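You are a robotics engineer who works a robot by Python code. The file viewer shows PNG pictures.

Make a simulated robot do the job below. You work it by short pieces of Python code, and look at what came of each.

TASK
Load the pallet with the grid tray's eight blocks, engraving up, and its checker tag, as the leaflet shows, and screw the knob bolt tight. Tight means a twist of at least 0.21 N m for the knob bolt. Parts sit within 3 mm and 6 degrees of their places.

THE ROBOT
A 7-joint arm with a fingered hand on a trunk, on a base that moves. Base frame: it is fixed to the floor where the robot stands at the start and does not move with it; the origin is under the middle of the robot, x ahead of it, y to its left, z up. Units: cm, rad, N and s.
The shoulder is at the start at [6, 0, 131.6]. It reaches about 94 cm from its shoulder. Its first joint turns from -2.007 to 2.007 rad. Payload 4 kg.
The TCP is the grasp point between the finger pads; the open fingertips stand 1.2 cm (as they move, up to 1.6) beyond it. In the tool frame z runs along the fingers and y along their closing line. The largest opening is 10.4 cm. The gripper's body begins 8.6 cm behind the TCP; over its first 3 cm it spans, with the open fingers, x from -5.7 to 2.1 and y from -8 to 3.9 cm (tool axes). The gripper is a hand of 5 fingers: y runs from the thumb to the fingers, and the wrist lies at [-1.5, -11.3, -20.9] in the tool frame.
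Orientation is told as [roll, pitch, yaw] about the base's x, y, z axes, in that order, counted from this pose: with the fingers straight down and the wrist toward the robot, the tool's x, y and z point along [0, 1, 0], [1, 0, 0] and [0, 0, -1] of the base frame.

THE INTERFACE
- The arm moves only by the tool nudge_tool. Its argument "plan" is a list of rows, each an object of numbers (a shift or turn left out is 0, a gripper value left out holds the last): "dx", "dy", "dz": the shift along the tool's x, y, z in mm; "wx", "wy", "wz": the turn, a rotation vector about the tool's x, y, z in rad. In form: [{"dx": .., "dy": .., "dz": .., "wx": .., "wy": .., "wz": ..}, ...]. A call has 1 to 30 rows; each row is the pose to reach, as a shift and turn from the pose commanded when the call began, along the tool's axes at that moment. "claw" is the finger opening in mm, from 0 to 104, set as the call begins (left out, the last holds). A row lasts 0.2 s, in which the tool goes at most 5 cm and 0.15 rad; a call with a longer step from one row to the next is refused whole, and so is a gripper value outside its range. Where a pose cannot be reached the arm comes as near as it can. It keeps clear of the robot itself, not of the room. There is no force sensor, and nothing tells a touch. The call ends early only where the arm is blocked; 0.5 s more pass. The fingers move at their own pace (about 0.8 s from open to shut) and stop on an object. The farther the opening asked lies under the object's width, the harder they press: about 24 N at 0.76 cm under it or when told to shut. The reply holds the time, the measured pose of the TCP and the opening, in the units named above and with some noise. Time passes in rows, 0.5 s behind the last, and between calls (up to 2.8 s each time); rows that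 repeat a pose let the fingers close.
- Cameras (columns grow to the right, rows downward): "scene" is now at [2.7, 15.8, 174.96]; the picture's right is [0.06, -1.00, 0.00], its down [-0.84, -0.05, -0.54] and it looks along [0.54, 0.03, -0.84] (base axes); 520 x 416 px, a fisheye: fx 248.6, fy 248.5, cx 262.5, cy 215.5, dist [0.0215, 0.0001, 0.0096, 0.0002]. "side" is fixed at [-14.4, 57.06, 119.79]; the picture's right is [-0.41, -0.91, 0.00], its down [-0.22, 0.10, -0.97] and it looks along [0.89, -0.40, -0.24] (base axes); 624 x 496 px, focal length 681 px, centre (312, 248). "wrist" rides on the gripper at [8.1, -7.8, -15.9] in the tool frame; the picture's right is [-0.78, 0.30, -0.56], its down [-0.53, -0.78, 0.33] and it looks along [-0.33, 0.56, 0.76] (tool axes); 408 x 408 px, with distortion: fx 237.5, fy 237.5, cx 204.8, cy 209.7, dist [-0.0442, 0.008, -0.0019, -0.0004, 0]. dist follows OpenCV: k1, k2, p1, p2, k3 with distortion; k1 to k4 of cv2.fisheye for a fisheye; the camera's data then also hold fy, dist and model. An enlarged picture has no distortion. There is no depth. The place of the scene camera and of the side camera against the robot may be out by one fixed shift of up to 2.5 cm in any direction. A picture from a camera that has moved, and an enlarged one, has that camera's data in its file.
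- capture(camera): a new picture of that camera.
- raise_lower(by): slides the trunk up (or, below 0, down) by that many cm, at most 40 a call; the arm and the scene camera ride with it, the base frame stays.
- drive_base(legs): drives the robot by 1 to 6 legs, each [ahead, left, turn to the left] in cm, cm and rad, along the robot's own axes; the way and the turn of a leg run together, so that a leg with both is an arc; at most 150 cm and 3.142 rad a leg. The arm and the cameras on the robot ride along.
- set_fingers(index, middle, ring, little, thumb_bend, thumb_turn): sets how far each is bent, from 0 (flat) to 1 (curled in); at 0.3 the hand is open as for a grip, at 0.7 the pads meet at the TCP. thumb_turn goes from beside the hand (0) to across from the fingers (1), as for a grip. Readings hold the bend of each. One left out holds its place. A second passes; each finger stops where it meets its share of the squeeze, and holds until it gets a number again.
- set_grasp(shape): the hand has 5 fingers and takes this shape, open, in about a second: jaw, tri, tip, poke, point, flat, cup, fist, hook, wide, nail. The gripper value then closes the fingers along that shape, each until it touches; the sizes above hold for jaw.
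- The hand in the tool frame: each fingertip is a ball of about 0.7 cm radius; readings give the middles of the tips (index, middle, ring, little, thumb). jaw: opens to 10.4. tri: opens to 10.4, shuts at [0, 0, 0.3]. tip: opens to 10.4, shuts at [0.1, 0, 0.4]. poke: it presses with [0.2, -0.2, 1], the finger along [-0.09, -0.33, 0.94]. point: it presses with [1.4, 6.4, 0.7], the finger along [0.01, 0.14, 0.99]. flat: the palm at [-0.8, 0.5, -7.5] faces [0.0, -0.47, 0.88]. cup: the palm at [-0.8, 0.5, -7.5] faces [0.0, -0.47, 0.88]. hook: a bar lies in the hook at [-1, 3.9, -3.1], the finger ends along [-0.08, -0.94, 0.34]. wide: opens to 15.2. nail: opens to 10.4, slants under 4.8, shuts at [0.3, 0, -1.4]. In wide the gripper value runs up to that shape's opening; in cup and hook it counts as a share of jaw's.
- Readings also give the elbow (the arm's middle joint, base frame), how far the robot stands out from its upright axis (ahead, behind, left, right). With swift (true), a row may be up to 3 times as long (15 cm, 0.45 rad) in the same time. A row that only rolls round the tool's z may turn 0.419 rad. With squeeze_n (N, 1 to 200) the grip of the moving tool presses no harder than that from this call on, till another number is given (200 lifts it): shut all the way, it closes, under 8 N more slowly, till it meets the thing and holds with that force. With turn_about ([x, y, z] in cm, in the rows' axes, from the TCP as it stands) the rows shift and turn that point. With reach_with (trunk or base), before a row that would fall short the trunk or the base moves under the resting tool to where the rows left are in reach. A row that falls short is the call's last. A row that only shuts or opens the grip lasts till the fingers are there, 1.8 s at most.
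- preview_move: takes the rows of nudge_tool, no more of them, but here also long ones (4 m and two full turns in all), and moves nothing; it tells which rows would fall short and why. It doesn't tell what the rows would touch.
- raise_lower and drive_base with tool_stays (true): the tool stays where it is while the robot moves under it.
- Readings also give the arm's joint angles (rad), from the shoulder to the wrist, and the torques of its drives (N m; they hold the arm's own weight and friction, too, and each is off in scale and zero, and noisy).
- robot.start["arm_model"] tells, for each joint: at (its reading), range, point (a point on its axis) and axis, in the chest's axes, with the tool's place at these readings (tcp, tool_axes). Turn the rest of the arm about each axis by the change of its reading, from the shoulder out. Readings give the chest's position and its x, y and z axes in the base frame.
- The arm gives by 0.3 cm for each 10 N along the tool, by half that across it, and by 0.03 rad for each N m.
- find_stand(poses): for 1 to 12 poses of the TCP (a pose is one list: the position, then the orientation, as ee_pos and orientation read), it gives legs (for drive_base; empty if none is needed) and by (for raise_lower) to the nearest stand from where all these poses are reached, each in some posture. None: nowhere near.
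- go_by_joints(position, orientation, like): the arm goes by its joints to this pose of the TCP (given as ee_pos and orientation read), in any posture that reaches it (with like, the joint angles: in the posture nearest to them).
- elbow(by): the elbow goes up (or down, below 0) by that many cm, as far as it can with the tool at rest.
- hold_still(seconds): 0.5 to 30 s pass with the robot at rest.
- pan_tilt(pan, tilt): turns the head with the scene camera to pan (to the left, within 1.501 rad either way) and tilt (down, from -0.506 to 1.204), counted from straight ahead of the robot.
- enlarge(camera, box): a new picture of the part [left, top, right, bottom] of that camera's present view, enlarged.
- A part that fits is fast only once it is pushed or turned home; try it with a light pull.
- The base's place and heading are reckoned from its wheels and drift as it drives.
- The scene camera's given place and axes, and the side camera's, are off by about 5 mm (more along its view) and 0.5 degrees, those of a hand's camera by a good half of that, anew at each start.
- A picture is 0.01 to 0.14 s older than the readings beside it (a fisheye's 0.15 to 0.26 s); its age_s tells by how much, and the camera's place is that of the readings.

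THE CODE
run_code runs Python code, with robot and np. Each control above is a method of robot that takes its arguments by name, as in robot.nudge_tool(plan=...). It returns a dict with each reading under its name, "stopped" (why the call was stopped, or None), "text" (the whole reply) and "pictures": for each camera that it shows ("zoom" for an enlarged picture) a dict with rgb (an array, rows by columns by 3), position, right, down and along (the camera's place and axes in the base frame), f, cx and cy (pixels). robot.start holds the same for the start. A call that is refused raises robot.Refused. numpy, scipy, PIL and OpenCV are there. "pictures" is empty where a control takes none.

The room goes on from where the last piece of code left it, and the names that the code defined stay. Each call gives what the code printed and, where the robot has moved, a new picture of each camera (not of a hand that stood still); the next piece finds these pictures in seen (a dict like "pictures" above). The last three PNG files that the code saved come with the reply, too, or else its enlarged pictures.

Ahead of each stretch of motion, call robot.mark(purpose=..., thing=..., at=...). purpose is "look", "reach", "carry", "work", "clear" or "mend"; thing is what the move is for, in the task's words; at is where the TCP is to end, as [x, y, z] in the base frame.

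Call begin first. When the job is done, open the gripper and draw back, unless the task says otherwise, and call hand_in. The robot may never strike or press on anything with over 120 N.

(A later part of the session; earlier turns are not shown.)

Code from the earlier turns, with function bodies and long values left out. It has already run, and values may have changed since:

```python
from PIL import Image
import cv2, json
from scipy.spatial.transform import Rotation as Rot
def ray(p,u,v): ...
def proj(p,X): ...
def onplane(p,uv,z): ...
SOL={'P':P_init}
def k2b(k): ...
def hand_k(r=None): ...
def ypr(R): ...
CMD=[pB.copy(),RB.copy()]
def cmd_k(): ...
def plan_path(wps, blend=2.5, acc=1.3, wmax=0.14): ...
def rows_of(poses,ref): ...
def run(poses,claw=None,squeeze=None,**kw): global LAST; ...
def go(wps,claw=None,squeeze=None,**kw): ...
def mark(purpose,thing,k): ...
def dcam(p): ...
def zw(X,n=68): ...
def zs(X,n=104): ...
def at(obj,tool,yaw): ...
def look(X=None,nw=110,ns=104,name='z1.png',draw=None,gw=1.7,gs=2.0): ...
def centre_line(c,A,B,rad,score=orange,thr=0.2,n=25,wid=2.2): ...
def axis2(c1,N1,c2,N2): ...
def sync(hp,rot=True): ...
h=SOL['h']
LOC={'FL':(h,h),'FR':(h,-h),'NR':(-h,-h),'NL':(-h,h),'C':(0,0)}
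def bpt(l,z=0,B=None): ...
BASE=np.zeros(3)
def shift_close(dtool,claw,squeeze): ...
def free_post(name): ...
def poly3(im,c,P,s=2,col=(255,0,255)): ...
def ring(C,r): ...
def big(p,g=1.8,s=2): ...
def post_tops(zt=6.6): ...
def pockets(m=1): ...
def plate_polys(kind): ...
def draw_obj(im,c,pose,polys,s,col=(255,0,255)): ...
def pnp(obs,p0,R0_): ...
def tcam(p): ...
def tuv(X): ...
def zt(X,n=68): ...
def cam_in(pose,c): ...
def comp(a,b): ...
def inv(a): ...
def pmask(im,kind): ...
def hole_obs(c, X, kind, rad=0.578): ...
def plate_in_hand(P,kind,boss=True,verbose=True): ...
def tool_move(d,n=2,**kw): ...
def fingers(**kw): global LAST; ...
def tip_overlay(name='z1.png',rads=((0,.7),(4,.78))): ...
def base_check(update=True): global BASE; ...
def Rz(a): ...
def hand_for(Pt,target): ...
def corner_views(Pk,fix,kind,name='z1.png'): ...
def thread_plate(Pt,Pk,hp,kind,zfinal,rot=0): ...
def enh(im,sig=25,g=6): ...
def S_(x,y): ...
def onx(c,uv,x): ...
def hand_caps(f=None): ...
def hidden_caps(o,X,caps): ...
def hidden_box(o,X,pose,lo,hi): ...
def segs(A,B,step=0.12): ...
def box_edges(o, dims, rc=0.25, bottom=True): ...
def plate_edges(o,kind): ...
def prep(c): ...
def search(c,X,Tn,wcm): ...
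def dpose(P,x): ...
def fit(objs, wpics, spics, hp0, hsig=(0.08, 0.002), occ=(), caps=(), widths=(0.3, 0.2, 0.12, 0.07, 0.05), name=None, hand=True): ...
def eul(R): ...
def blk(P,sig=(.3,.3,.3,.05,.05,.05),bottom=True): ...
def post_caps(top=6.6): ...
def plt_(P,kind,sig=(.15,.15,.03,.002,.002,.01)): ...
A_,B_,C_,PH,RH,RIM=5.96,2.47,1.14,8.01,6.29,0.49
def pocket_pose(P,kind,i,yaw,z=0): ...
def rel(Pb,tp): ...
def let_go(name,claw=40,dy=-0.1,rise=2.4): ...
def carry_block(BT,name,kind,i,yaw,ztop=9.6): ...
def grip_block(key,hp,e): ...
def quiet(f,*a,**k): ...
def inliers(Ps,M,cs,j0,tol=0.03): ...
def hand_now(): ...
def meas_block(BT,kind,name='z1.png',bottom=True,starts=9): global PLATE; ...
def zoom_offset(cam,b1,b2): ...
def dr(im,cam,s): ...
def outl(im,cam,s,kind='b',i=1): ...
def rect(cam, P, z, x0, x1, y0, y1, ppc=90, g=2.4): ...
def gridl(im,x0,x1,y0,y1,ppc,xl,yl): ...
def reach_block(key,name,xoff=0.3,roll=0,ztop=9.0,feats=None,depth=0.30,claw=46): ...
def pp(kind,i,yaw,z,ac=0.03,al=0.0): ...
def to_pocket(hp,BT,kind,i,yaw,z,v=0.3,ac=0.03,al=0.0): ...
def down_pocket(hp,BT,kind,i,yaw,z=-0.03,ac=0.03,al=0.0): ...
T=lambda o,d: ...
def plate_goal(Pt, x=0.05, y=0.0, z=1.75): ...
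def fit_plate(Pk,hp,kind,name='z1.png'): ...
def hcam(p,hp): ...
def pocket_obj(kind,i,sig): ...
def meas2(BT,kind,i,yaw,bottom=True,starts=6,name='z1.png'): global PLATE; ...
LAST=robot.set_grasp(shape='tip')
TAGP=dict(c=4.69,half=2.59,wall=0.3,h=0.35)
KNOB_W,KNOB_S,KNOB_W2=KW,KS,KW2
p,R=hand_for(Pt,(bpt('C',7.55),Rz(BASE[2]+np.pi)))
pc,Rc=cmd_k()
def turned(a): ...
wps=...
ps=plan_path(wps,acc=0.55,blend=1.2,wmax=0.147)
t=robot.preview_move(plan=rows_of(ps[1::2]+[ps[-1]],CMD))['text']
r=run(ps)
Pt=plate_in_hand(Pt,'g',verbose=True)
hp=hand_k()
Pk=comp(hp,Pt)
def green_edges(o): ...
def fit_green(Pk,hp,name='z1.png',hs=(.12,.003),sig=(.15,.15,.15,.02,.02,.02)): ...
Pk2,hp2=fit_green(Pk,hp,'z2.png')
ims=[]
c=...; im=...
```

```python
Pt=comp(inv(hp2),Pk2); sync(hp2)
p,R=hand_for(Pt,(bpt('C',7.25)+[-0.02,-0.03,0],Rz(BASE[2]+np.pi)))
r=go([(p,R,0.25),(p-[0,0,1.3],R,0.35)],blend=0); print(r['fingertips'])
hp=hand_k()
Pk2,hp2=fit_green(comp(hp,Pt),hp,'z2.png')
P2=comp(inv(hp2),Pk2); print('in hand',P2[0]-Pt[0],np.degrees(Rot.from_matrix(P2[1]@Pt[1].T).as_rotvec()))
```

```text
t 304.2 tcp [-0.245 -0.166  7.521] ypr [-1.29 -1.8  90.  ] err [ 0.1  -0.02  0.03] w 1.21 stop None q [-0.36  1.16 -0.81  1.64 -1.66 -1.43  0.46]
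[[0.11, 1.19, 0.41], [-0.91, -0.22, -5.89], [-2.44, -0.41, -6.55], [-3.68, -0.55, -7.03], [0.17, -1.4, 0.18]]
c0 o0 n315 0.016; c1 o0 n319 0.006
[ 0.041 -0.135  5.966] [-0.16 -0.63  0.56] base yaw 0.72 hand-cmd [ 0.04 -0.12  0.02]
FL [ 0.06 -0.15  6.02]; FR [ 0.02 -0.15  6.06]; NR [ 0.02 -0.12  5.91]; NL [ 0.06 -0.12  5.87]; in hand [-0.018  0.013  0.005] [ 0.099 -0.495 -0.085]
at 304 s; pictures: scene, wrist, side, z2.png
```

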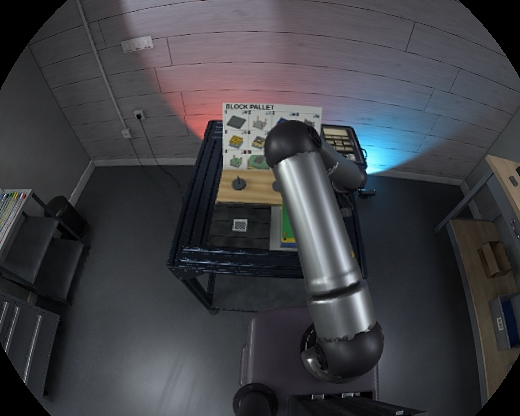

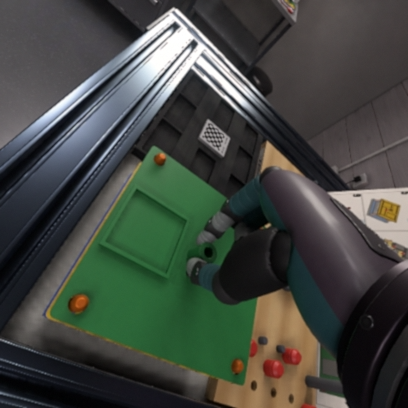

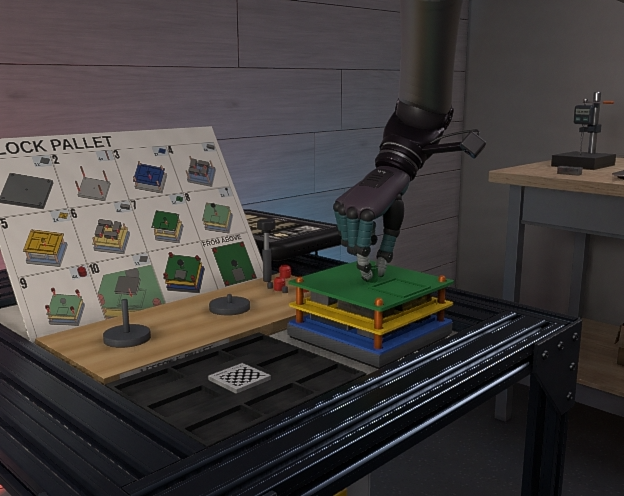

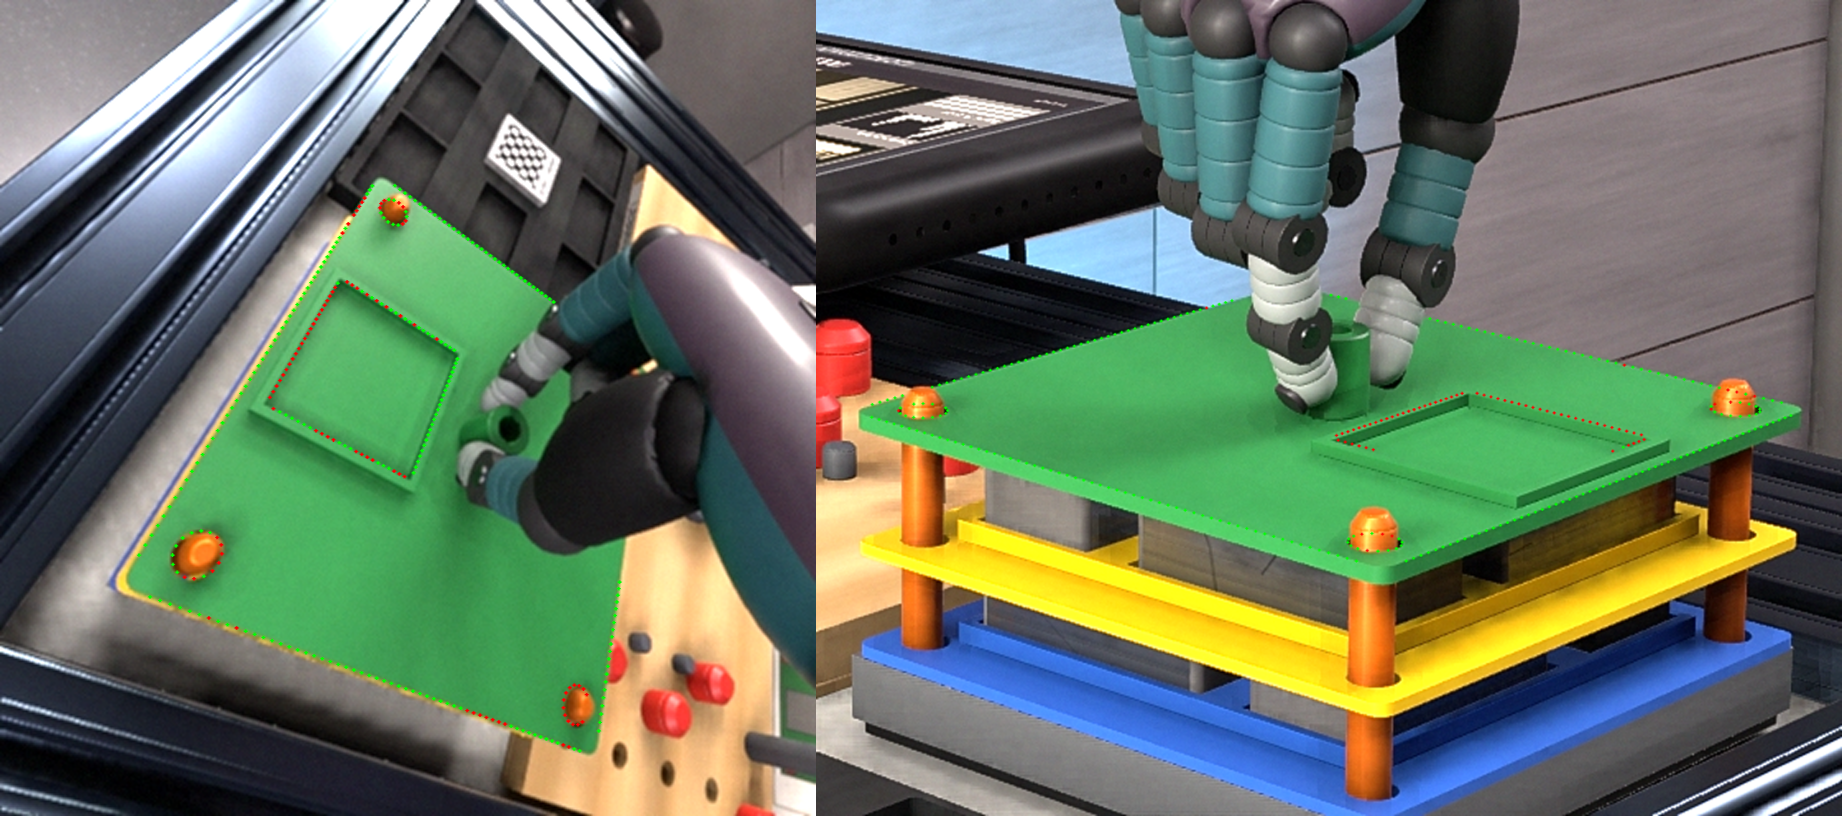

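```python
Pt=P2; pc,Rc=cmd_k(); Rn=Rot.from_rotvec(np.radians([0.1,0.4,0.1])).as_matrix()@Rc
r=run([(k2b(pc+[-0.05,0.06,-z]),SOL['Rk']@Rn) for z in (0.12,0.35,0.52,0.6)]); print(r['fingertips'])
hp=hand_k()
Pk2,hp2=fit_green(comp(hp,Pt),hp,'z2.png')
P2=comp(inv(hp2),Pk2); print('in hand',P2[0]-Pt[0],np.degrees(Rot.from_matrix(P2[1]@Pt[1].T).as_rotvec()))
```

```text
t 305.2 tcp [-0.262 -0.181  7.011] ypr [-1.29 -1.8  90.  ] err [ 0.13 -0.1   0.12] w 1.21 stop None q [-0.36  1.17 -0.81  1.63 -1.65 -1.42  0.46]
[[0.11, 1.19, 0.41], [-0.91, -0.22, -5.89], [-2.44, -0.41, -6.55], [-3.68, -0.55, -7.03], [0.17, -1.4, 0.18]]
c0 o0 n314 0.016; c1 o0 n313 0.007
[ 0.068 -0.065  5.434] [ 0.07 -0.03  0.59] base yaw 0.72 hand-cmd [ 0.13 -0.11  0.07]
FL [ 0.08 -0.08  5.45]; FR [ 0.05 -0.08  5.43]; NR [ 0.05 -0.05  5.42]; NL [ 0.08 -0.05  5.44]; in hand [ 0.015  0.002 -0.021] [-0.249  0.666 -0.066]
at 305 s; pictures: scene, wrist, side, z2.png
```

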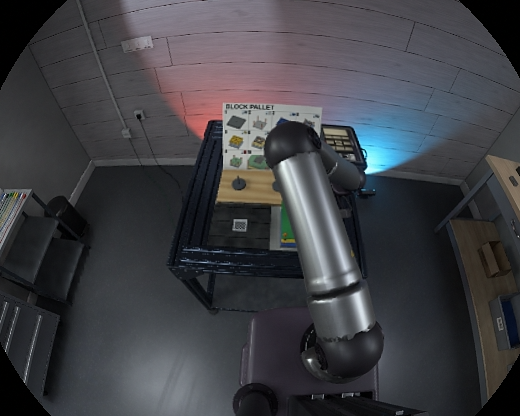

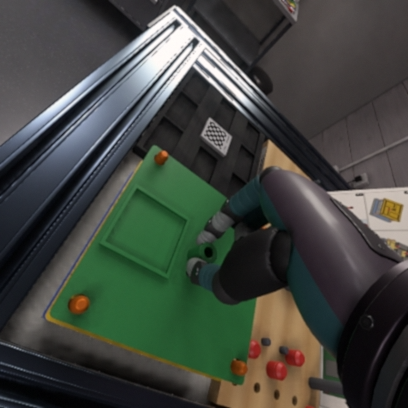

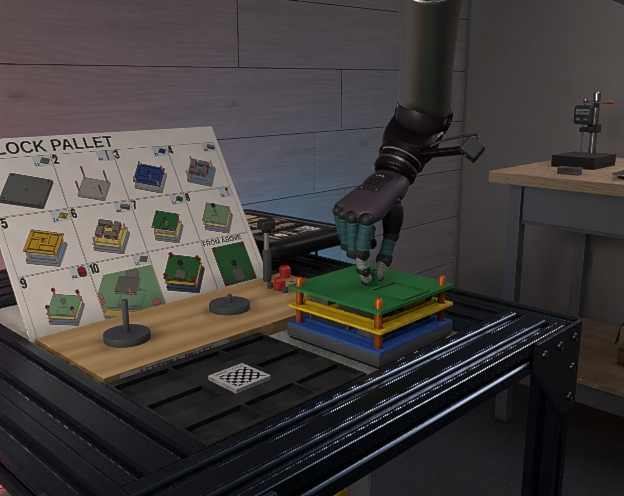

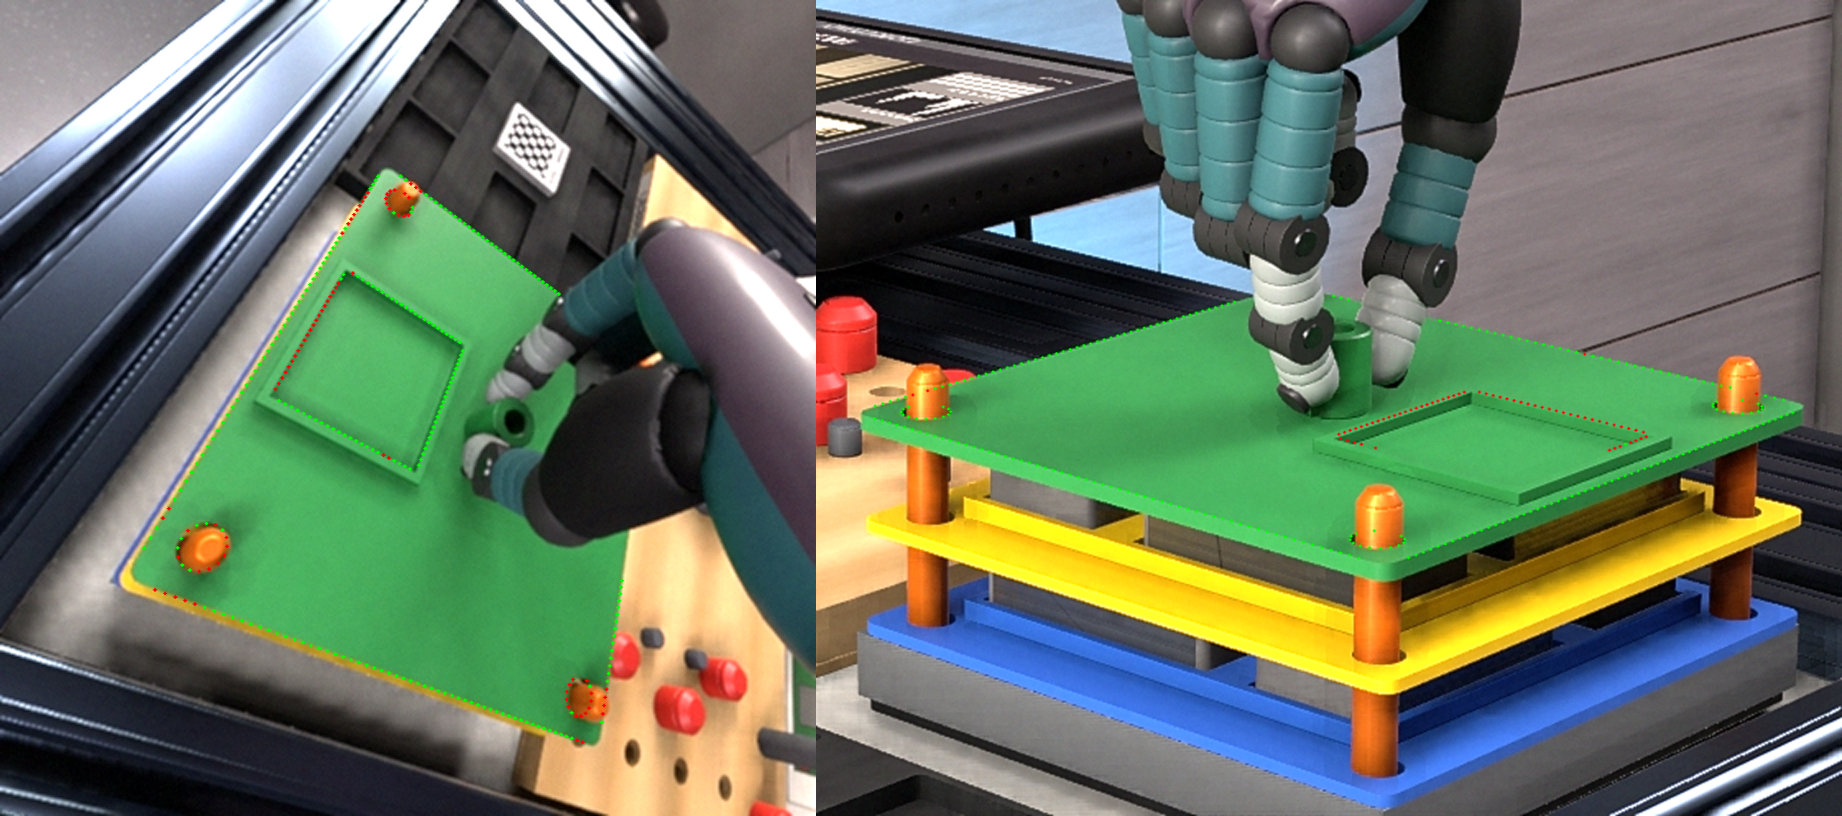

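```python
LID=Pk2
KS2=dcam(zs([26.2,-4.85,7.3],52)); Image.fromarray(big(KS2,3.5,2)).save('z1.png')
```

```text
at 305 s; pictures: z1.png
```

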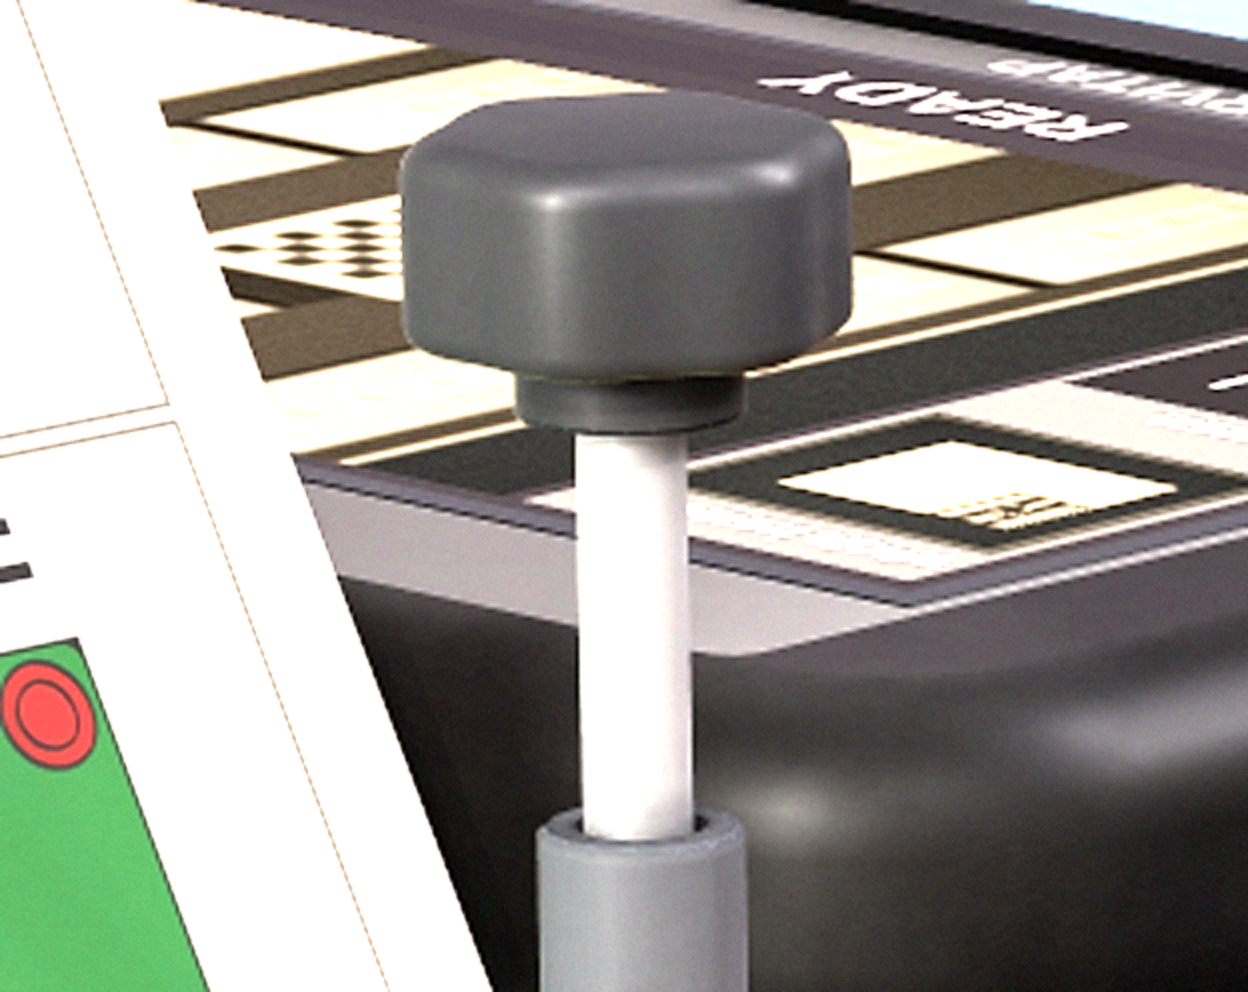

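```python
def bright(rgb): return rgb.astype(float).min(-1)/255
A,B=np.array([26.2,-4.85,5.2]),np.array([26.2,-4.85,7.0])
print(KNOB_W['rgb'][300,130],KS2['rgb'][360,318],KS2['rgb'][360,270])
def line_plane(c,pts): 
    rs=np.array([ray(c,*q)[1] for q in pts]); return np.linalg.svd(rs)[2][-1]
N1=line_plane(KS2,[(630.5/2,450/2),(637.5/2,820/2)])
def warm(rgb): f=rgb.astype(float); return (f[...,0]-0.75*f[...,2])/60
N2,n2,w2=centre_line(KNOB_W,A,B-[0,0,.3],0.39,score=warm,thr=0.17); print(n2,w2)
X0,dk=axis2(KS2,N1,KNOB_W,N2); print(X0,dk)
def axz(c,uv,X0,dk,off=0):
    o,d=ray(c,*uv); hdir=np.r_[d[:2],0]/np.linalg.norm(d[:2]); P=X0-off*hdir
    t=np.linalg.lstsq(np.c_[dk,-d],o-P,rcond=None)[0]; return (P+t[0]*dk)
ppc=KS2['f']/((X0+dk*8-KS2['position'])@KS2['along'])*2; print('px/cm',ppc,'shaft',111/ppc,'collar',(747-516)/ppc,'head',(853-402)/ppc,'sleeve',(748-537)/ppc)
print('collar bottom',axz(KS2,(631/2,435/2),X0,dk,0.8),'head bottom',axz(KS2,(631/2,379/2),X0,dk,1.35),'top',axz(KS2,(627/2,132/2),X0,dk,0),'sleeve top',axz(KS2,(642/2,832/2),X0,dk,0))
im=rect(KNOB_W,(X0+dk*9.8,np.eye(3)),0,-2.5,2.5,-2.5,2.5,160,3.5); gridl(im,-2.5,2.5,-2.5,2.5,160,[-1.5,0,1.5],[-1.5,0,1.5])
Image.fromarray(im).save('z1.png')
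```

```text
[72 72 67] [94 90 88] [11 10 10]
25 0.7993627759334482
[26.135 -4.768  0.   ] [ 0.005 -0.005  1.   ]
px/cm 145.6142867672775 shaft 0.7622878390868442 collar 1.5863828002618108 head 3.097223562415916 sleeve 1.449033640065983
collar bottom [25.574 -4.28   8.026] head bottom [25.163 -3.919  8.535] top [26.183 -4.818  9.97 ] sleeve top [26.16  -4.793  5.048]
at 305 s; pictures: z1.png
```

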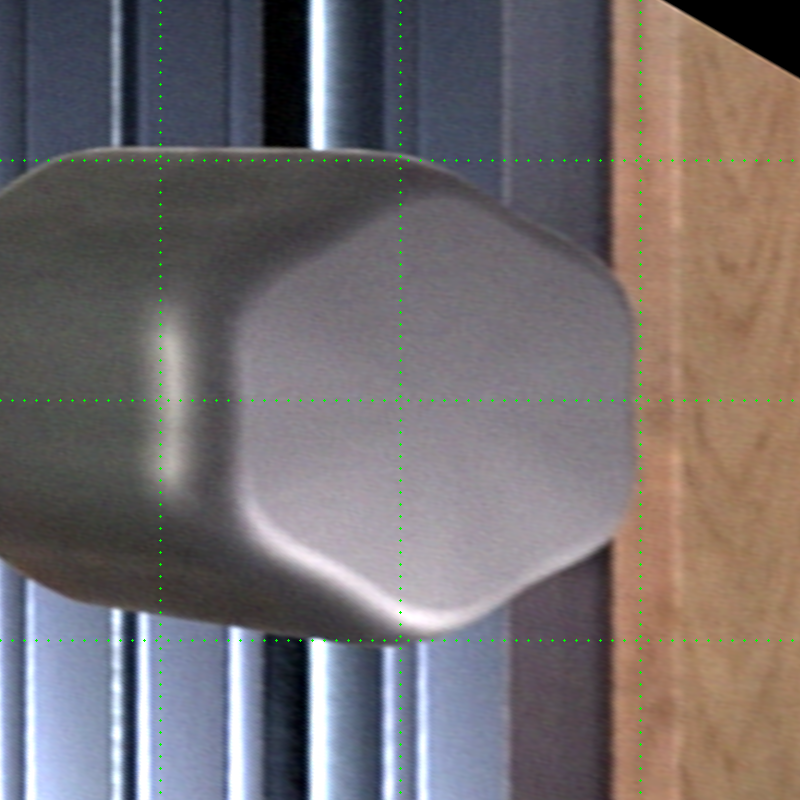

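```python
KNOB=np.array([26.18,-4.815,9.97])
n1=line_plane(KNOB_W2,[(105/2,0),(153/2,460/2)]); n2=line_plane(KS2,[(165/2,105/2),(490/2,990/2)])
E0,de=axis2(KNOB_W2,n1,KS2,n2); print('leaflet right edge',E0,de,[ (E0+de*z/de[2]).round(1) for z in (0,8,12,16)])
print('pendant corner by wrist rays', [onplane(KNOB_W2,(245/2,200/2),z).round(1) for z in (2,4,6,8)])
c=dcam(zs([33,-12,6],200)); im=big(c,2.5,2)
for z in (2,4,6,8):
    q=proj(c,onplane(KNOB_W2,(245/2,200/2),z))*2; cv2.circle(im,(int(q[0]),int(q[1])),5,(0,255,0),-1); cv2.putText(im,str(z),(int(q[0])+8,int(q[1])),0,0.8,(0,255,0),2)
Image.fromarray(im).save('z1.png')
g=at(KNOB-[0,0,0.42],[0.05,0,0],30); pc=cmd_k()[0]
ps=plan_path([(pc+[0,0,6],None,3),(g+[0,0,4],30,4),(g,30,4),(g+[0,0,8.3],30,4),(bpt('C',17.8),90,4),(bpt('C',9.0),90,4)],blend=0,acc=5); print(len(ps),robot.preview_move(plan=rows_of(ps[1::2]+[ps[-1]],CMD))['text'])
```

```text
leaflet right edge [30.082 -7.969  0.   ] [0.485 0.005 0.875] [array([30.1, -8. ,  0. ]), array([34.5, -7.9,  8. ]), array([36.7, -7.9, 12. ]), array([38.9, -7.9, 16. ])]
pendant corner by wrist rays [array([ 30.1, -10.5,   2. ]), array([29.9, -7.8,  4. ]), array([29.7, -5.2,  6. ]), array([29.5, -2.5,  8. ])]
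23 every row is in reach
fingertips at the last pose, as now bent (base frame): [[62.8, 14.4, 95.2], [64.1, 13.5, 101.5], [65.7, 13.9, 102.2], [66.9, 14.1, 102.7], [63.7, 12.1, 95.4]]
at 305 s; pictures: scene, wrist, side, z1.png
```

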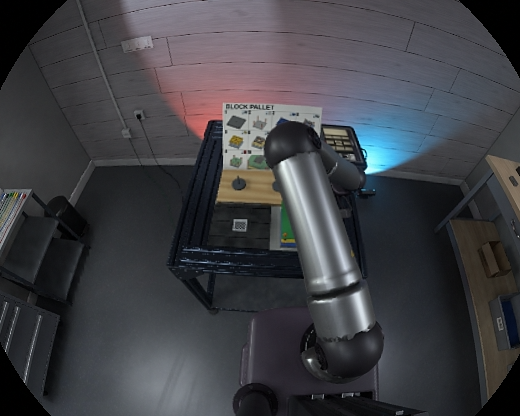

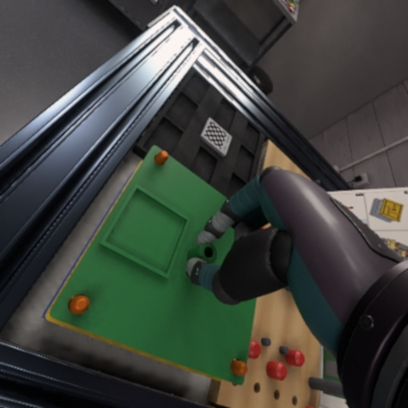

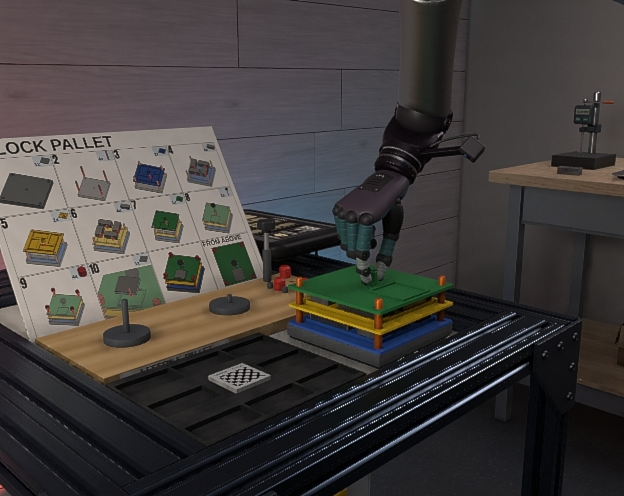

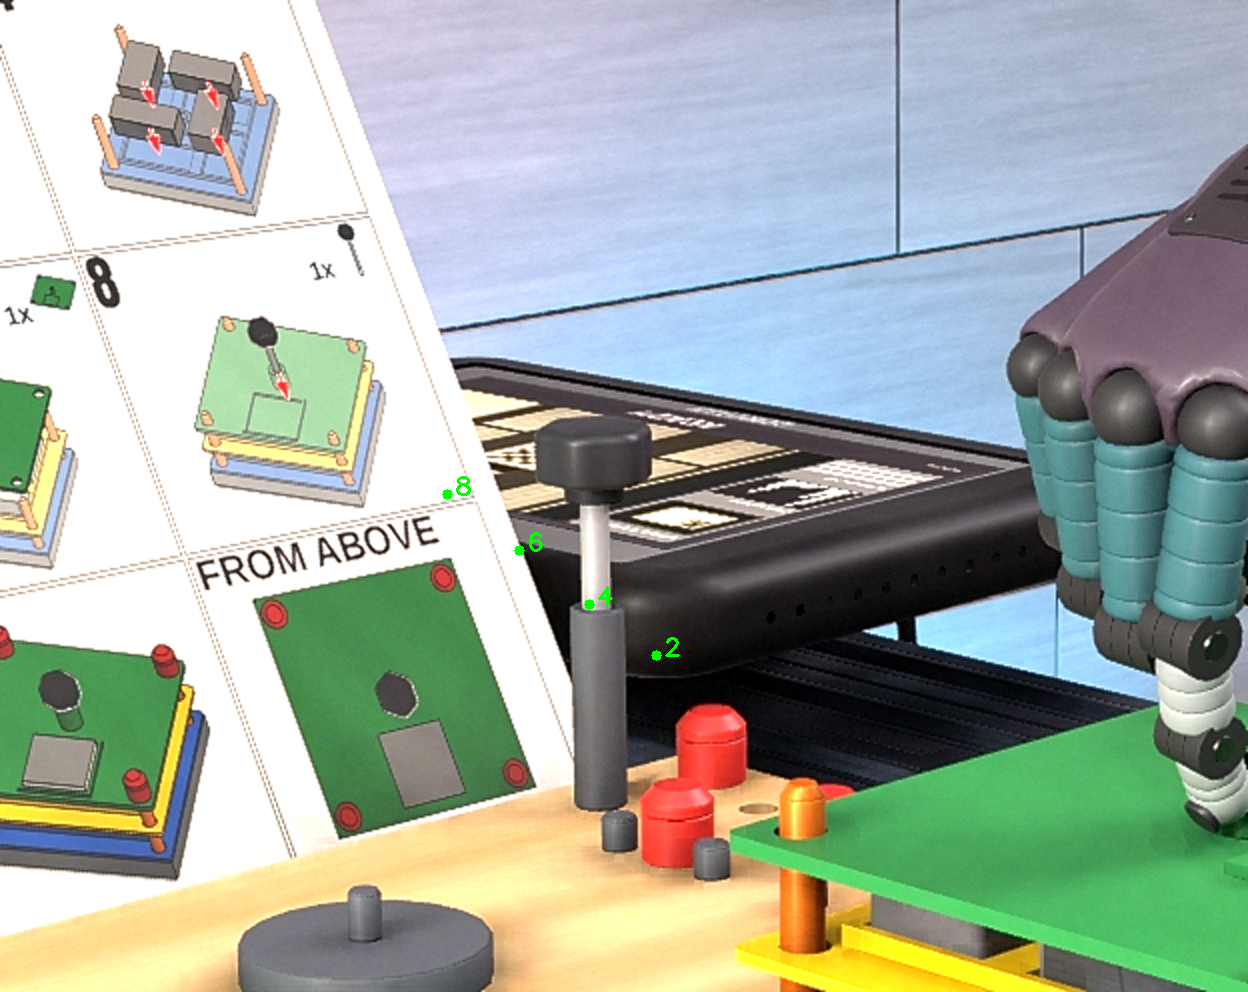

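```python
sync(hp2); pc,Rc=cmd_k()
mark('clear','green lid',pc+[0,0,2.5])
run([(CMD[0].copy(),CMD[1].copy())]+[(k2b(pc+[0,0,z]),CMD[1].copy()) for z in (0.3,1.3,2.6)],46)
g=at(KNOB-[0,0,0.42],[0.05,0,0],30)
mark('reach','knob bolt',g)
r=go([(np.r_[pc[:2]+[3,-0.5],13.0],85,2.4),(g+[0,0,4.2],30,3.8),(g,30,1.3)],blend=1.5)
print(r['fingertips'])
def knob_draw(im,c,top,phi,s=2,ax=np.array([0,0,1.]),col=(0,255,0)):
    th=np.linspace(0,2*np.pi,72,endpoint=False); rad=1.48+0.07*np.cos(6*(th-phi))
    for z in (-0.2,-1.35):
        P=top+ax*z+np.c_[rad*np.cos(th),rad*np.sin(th),0*th]
        for q in proj(c,P): cv2.circle(im,(int(q[0]*s*16),int(q[1]*s*16)),20,col,-1,cv2.LINE_AA,4)
    for z in np.arange(-2,-10.4,-0.25):
        q=proj(c,top+ax*z); cv2.circle(im,(int(q[0]*s*16),int(q[1]*s*16)),20,(255,0,255),-1,cv2.LINE_AA,4)
ca,cb=look(KNOB-[0,0,2],110,70,draw=lambda im,c,s:knob_draw(im,c,KNOB,0,s),gw=3,gs=3)
```

```text
t 307.3 tcp [-0.486  0.042  9.551] ypr [-1.29 -1.8  90.  ] err [-0.23  0.23 -0.01] w 4.56 stop None q [-0.39  1.12 -0.85  1.66 -1.68 -1.45  0.48]
t 310.6 tcp [26.281 -4.524  9.259] ypr [ 0.26 -0.05 30.24] err [ 0.08  0.33 -0.29] w 4.56 stop None q [-0.2   1.4  -0.9   0.87 -1.48 -0.96  1.77]
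[[-0.02, 3.03, 0.44], [-0.96, -0.46, -4.7], [-2.49, -0.67, -5.49], [-3.61, -0.81, -6.25], [0.01, -3.17, 0.3]]
at 311 s; pictures: scene, wrist, side, z1.png
```

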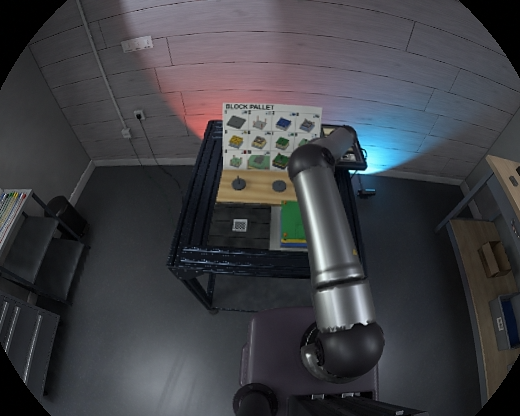

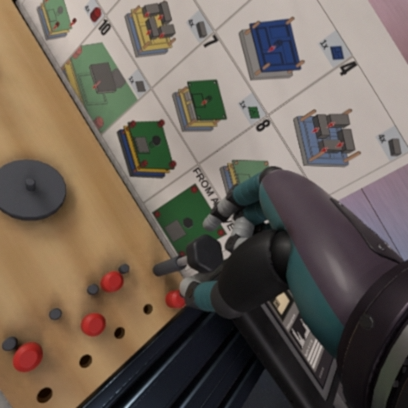

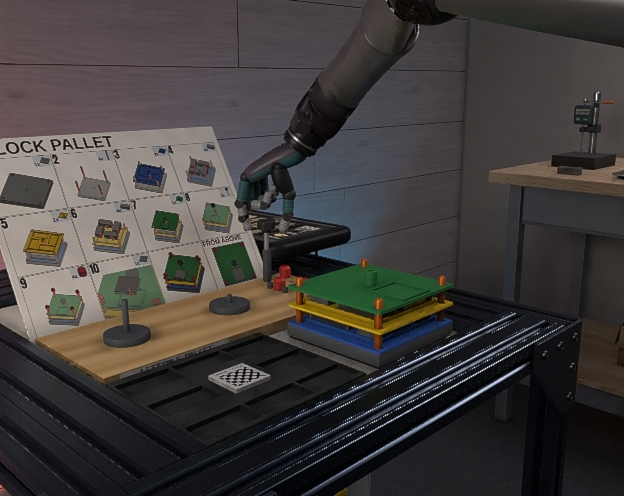

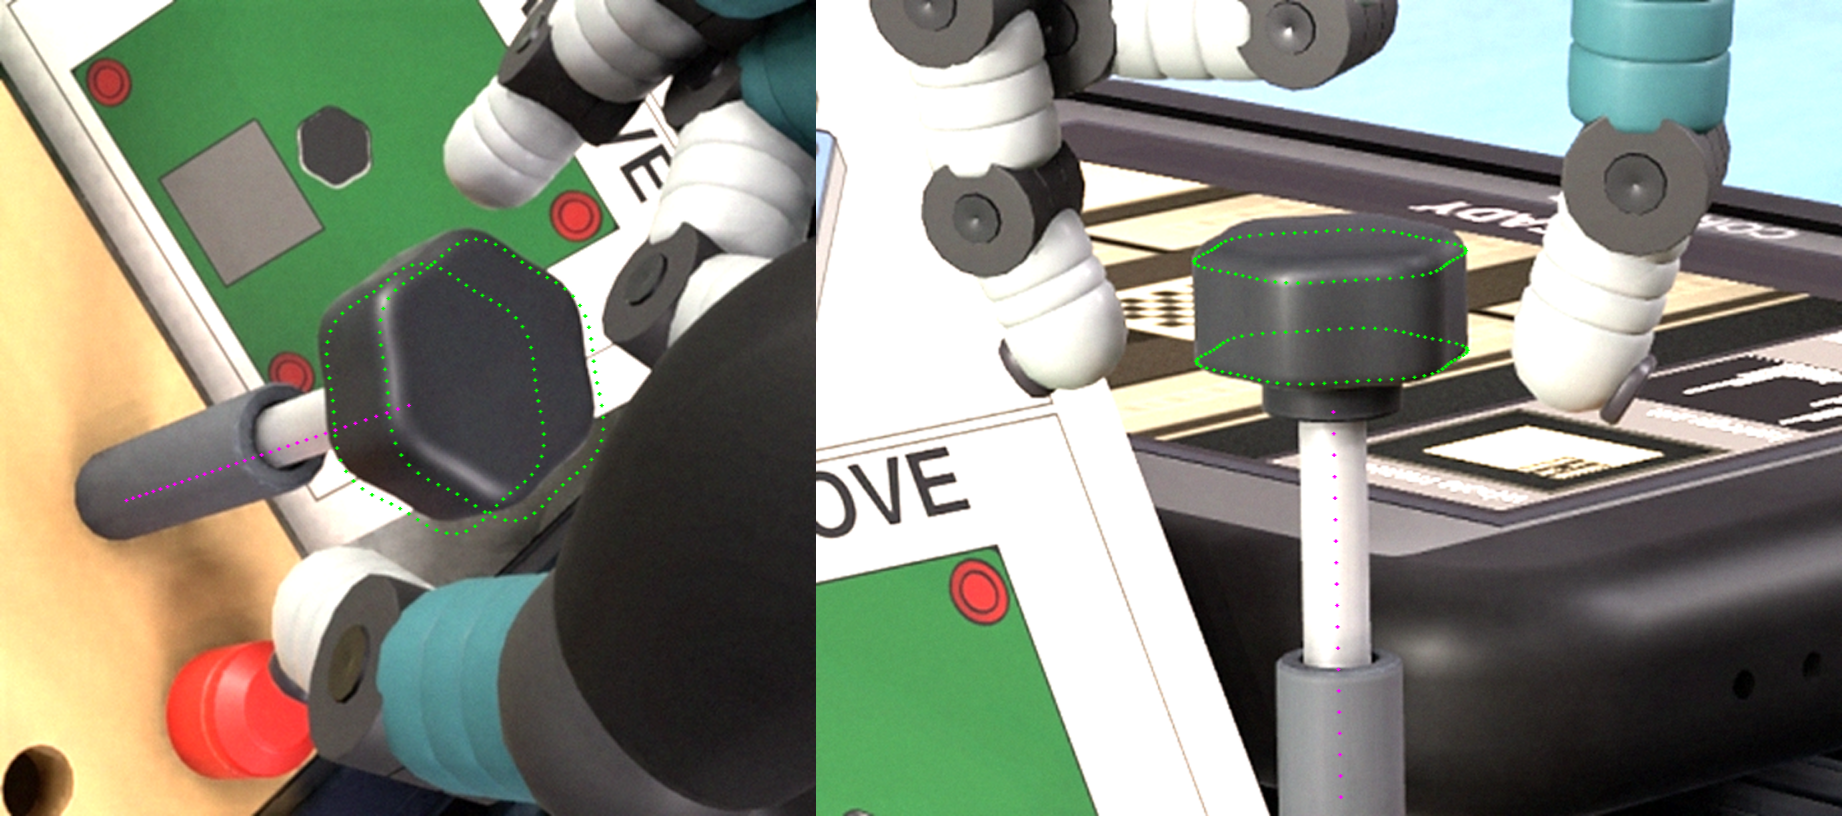

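```python
from scipy.spatial import ConvexHull
def hull_edges(Pm,o,step=0.12):
    cen=Pm.mean(0); a=cen-o; a/=np.linalg.norm(a); e1=np.cross(a,[0.3,0.2,1.]); e1/=np.linalg.norm(e1); e2=np.cross(a,e1)
    D=Pm-o; uv=np.c_[D@e1,D@e2]/(D@a)[:,None]; idx=ConvexHull(uv).vertices; Hh=Pm[np.r_[idx,idx[0]]]; U=uv[np.r_[idx,idx[0]]]*np.linalg.norm(cen-o)
    s=np.r_[0,np.cumsum(np.linalg.norm(np.diff(U,axis=0),axis=1))]; ss=np.arange(0,s[-1],step)
    f=lambda q:np.stack([np.interp(q%s[-1],s,Hh[:,j]) for j in range(3)],1)
    Tn=f(ss+0.06)-f(ss-0.06); return f(ss),Tn/np.linalg.norm(Tn,axis=1)[:,None]
def revolve(prof,lobe=0.0,n=96):
    th=np.linspace(0,2*np.pi,n,endpoint=False)
    return np.vstack([np.c_[(r_+lobe*np.cos(6*th))*np.cos(th),(r_+lobe*np.cos(6*th))*np.sin(th),np.full(n,z)] for r_,z in prof])
aa=np.linspace(0,np.pi/2,5)
KM=revolve([(1.47-0.27+0.27*np.cos(a),-0.27+0.27*np.sin(a)) for a in aa]+[(1.47-0.12+0.12*np.cos(a),-1.35-0.12*np.sin(a)) for a in aa],0.075)
def cyl_edges(o,r_,z0,z1,step=0.12):
    e=np.cross([0,0,1.],o); e/=np.linalg.norm(e); z=np.arange(z0,z1,step)
    X=np.vstack([np.outer(np.ones(len(z)),s*r_*e)+np.outer(z,[0,0,1.]) for s in(1,-1)]); return X,np.tile([0,0,1.],(len(X),1))
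def knob_obj(P,sig,zs_=(-4.8,-2.1)):
    def ed(o):
        X,Tn=hull_edges(KM,o)
        e=np.cross([0,0,1.],o); e/=np.linalg.norm(e)
        keep=~((X[:,2]<-1.0)&(abs(X@e)<0.95)&(o[2]/np.linalg.norm(o)<0.6)); X,Tn=X[keep],Tn[keep]
        if zs_:
            X2,T2=cyl_edges(o,0.39,*zs_); hid=hidden_caps(o,X2,[(np.array([0,0,-.75]),np.array([0,0,-.8]),1.65)])
            X,Tn=np.vstack([X,X2[~hid]]),np.vstack([Tn,T2[~hid]])
        return X,Tn
    return dict(pose=P,sig=np.array(sig,float),edges=ed)
def hand_caps_now():
    f=np.array(LAST['fingertips']); return f
hp0=hand_k(); KP=(KNOB,np.eye(3))
w=[zw(KNOB-[0,0,2],110)]; s=[zs(KNOB-[0,0,2],70)]
Ps,hp,M,cs=fit([knob_obj(KP,(.03,.03,.03,.005,.005,.05))],w,s,hp0,hsig=(.15,.002),widths=(.3,.2,.12,.07,.05),name='z1.png',hand=False)
KT=comp(inv(hp),Ps[0]); print(Ps[0][0],eul(Ps[0][1]),'hand',hp[0],hp0[0],'knob in tool',KT[0])
```

```text
c0 o0 n98 0.009; c1 o0 n97 0.008
[26.19  -4.814 10.002] [-0.12  0.02 -0.05] hand [26.158 -4.652  9.276] [26.281 -4.524  9.259] knob in tool [-0.156 -0.054 -0.726]
at 311 s; pictures: z1.png
```

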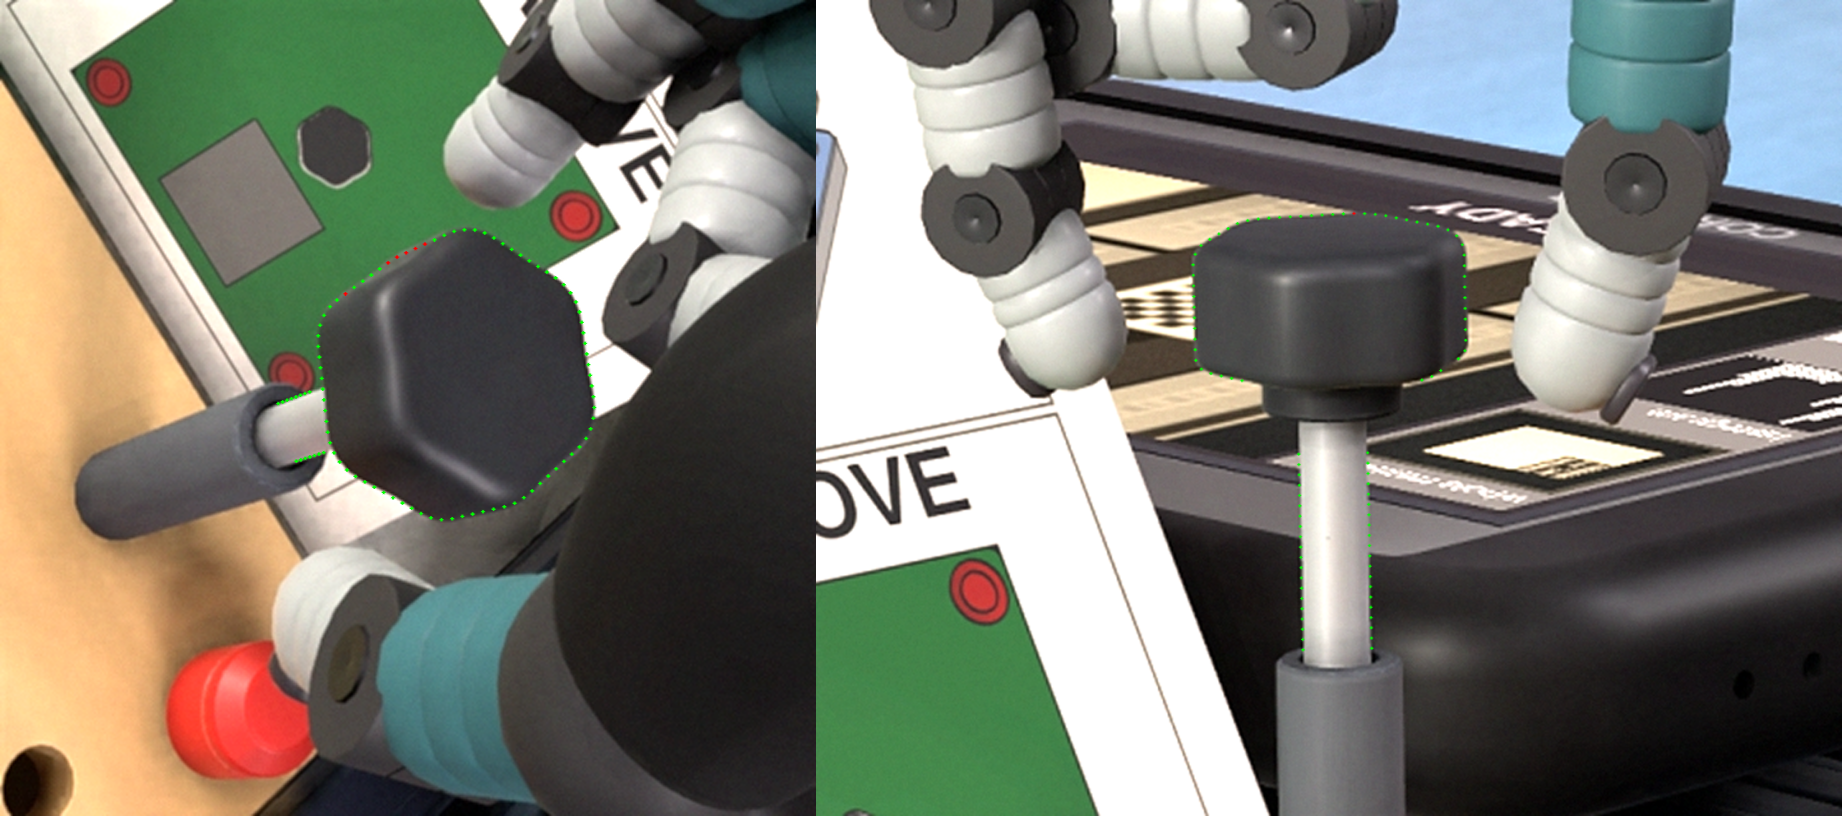

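```python
r=shift_close([-0.17,0.0,-0.27],0,16)
assert 2.0<r['width']<3.1
sync((hp[0]+hp[1]@[-0.17,0,-0.27],hp[1])); KT=(KT[0]-[-0.17,0,-0.27],KT[1])
mark('carry','knob bolt',bpt('C',9.7))
pc,Rc=cmd_k()
r=go([(pc+[0,0,6.6],None,1.3)],acc=0.6); print(r['fingertips'])
hp0=hand_k(); KP=comp(hp0,KT)
w=[zw(KP[0]-[0,0,3],130)]; s=[zs(KP[0]-[0,0,5.3],110)]
Ps,hp,M,cs=fit([knob_obj(KP,(.15,.15,.15,.03,.03,.05),(-9,-2.1))],w,s,hp0,hsig=(.1,.002),widths=(.3,.2,.12,.07,.05),name='z1.png',hand=True)
KT=comp(inv(hp),Ps[0]); print(Ps[0][0],eul(Ps[0][1]),'hand',hp[0],hp0[0],'knob in tool',KT[0],KT[1][:,2])
```

```text
t 311.6 tcp [26.332 -4.618  9.489] ypr [ 0.26 -0.05 30.24] err [ 0.04  0.39 -0.33] w 2.32 stop None q [-0.19  1.4  -0.9   0.87 -1.48 -0.96  1.78]
[[-0.03, 1.82, 0.57], [-0.96, -0.46, -4.7], [-2.49, -0.67, -5.49], [-3.61, -0.81, -6.25], [0.04, -2.44, 0.35]]
t 313.5 tcp [26.319 -4.775 16.029] ypr [ 0.37  0.01 30.19] err [ 0.08  0.02 -0.12] w 2.4 stop None q [-0.21  1.3  -0.95  0.89 -1.55 -1.04  1.84]
[[0.11, 1.67, 0.47], [-0.81, -0.18, -5.78], [-2.5, -0.46, -6.67], [-3.7, -0.53, -6.99], [0.02, -2.11, 0.3]]
c0 o0 n124 0.012; c1 o0 n150 0.007
[26.066 -4.961 16.589] [ 0.26 -0.19  1.27] hand [26.252 -4.906 16.073] [26.319 -4.775 16.029] knob in tool [ 0.047 -0.19  -0.515] [-0.    -0.007 -1.   ]
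at 313 s; pictures: scene, wrist, side, z1.png
```

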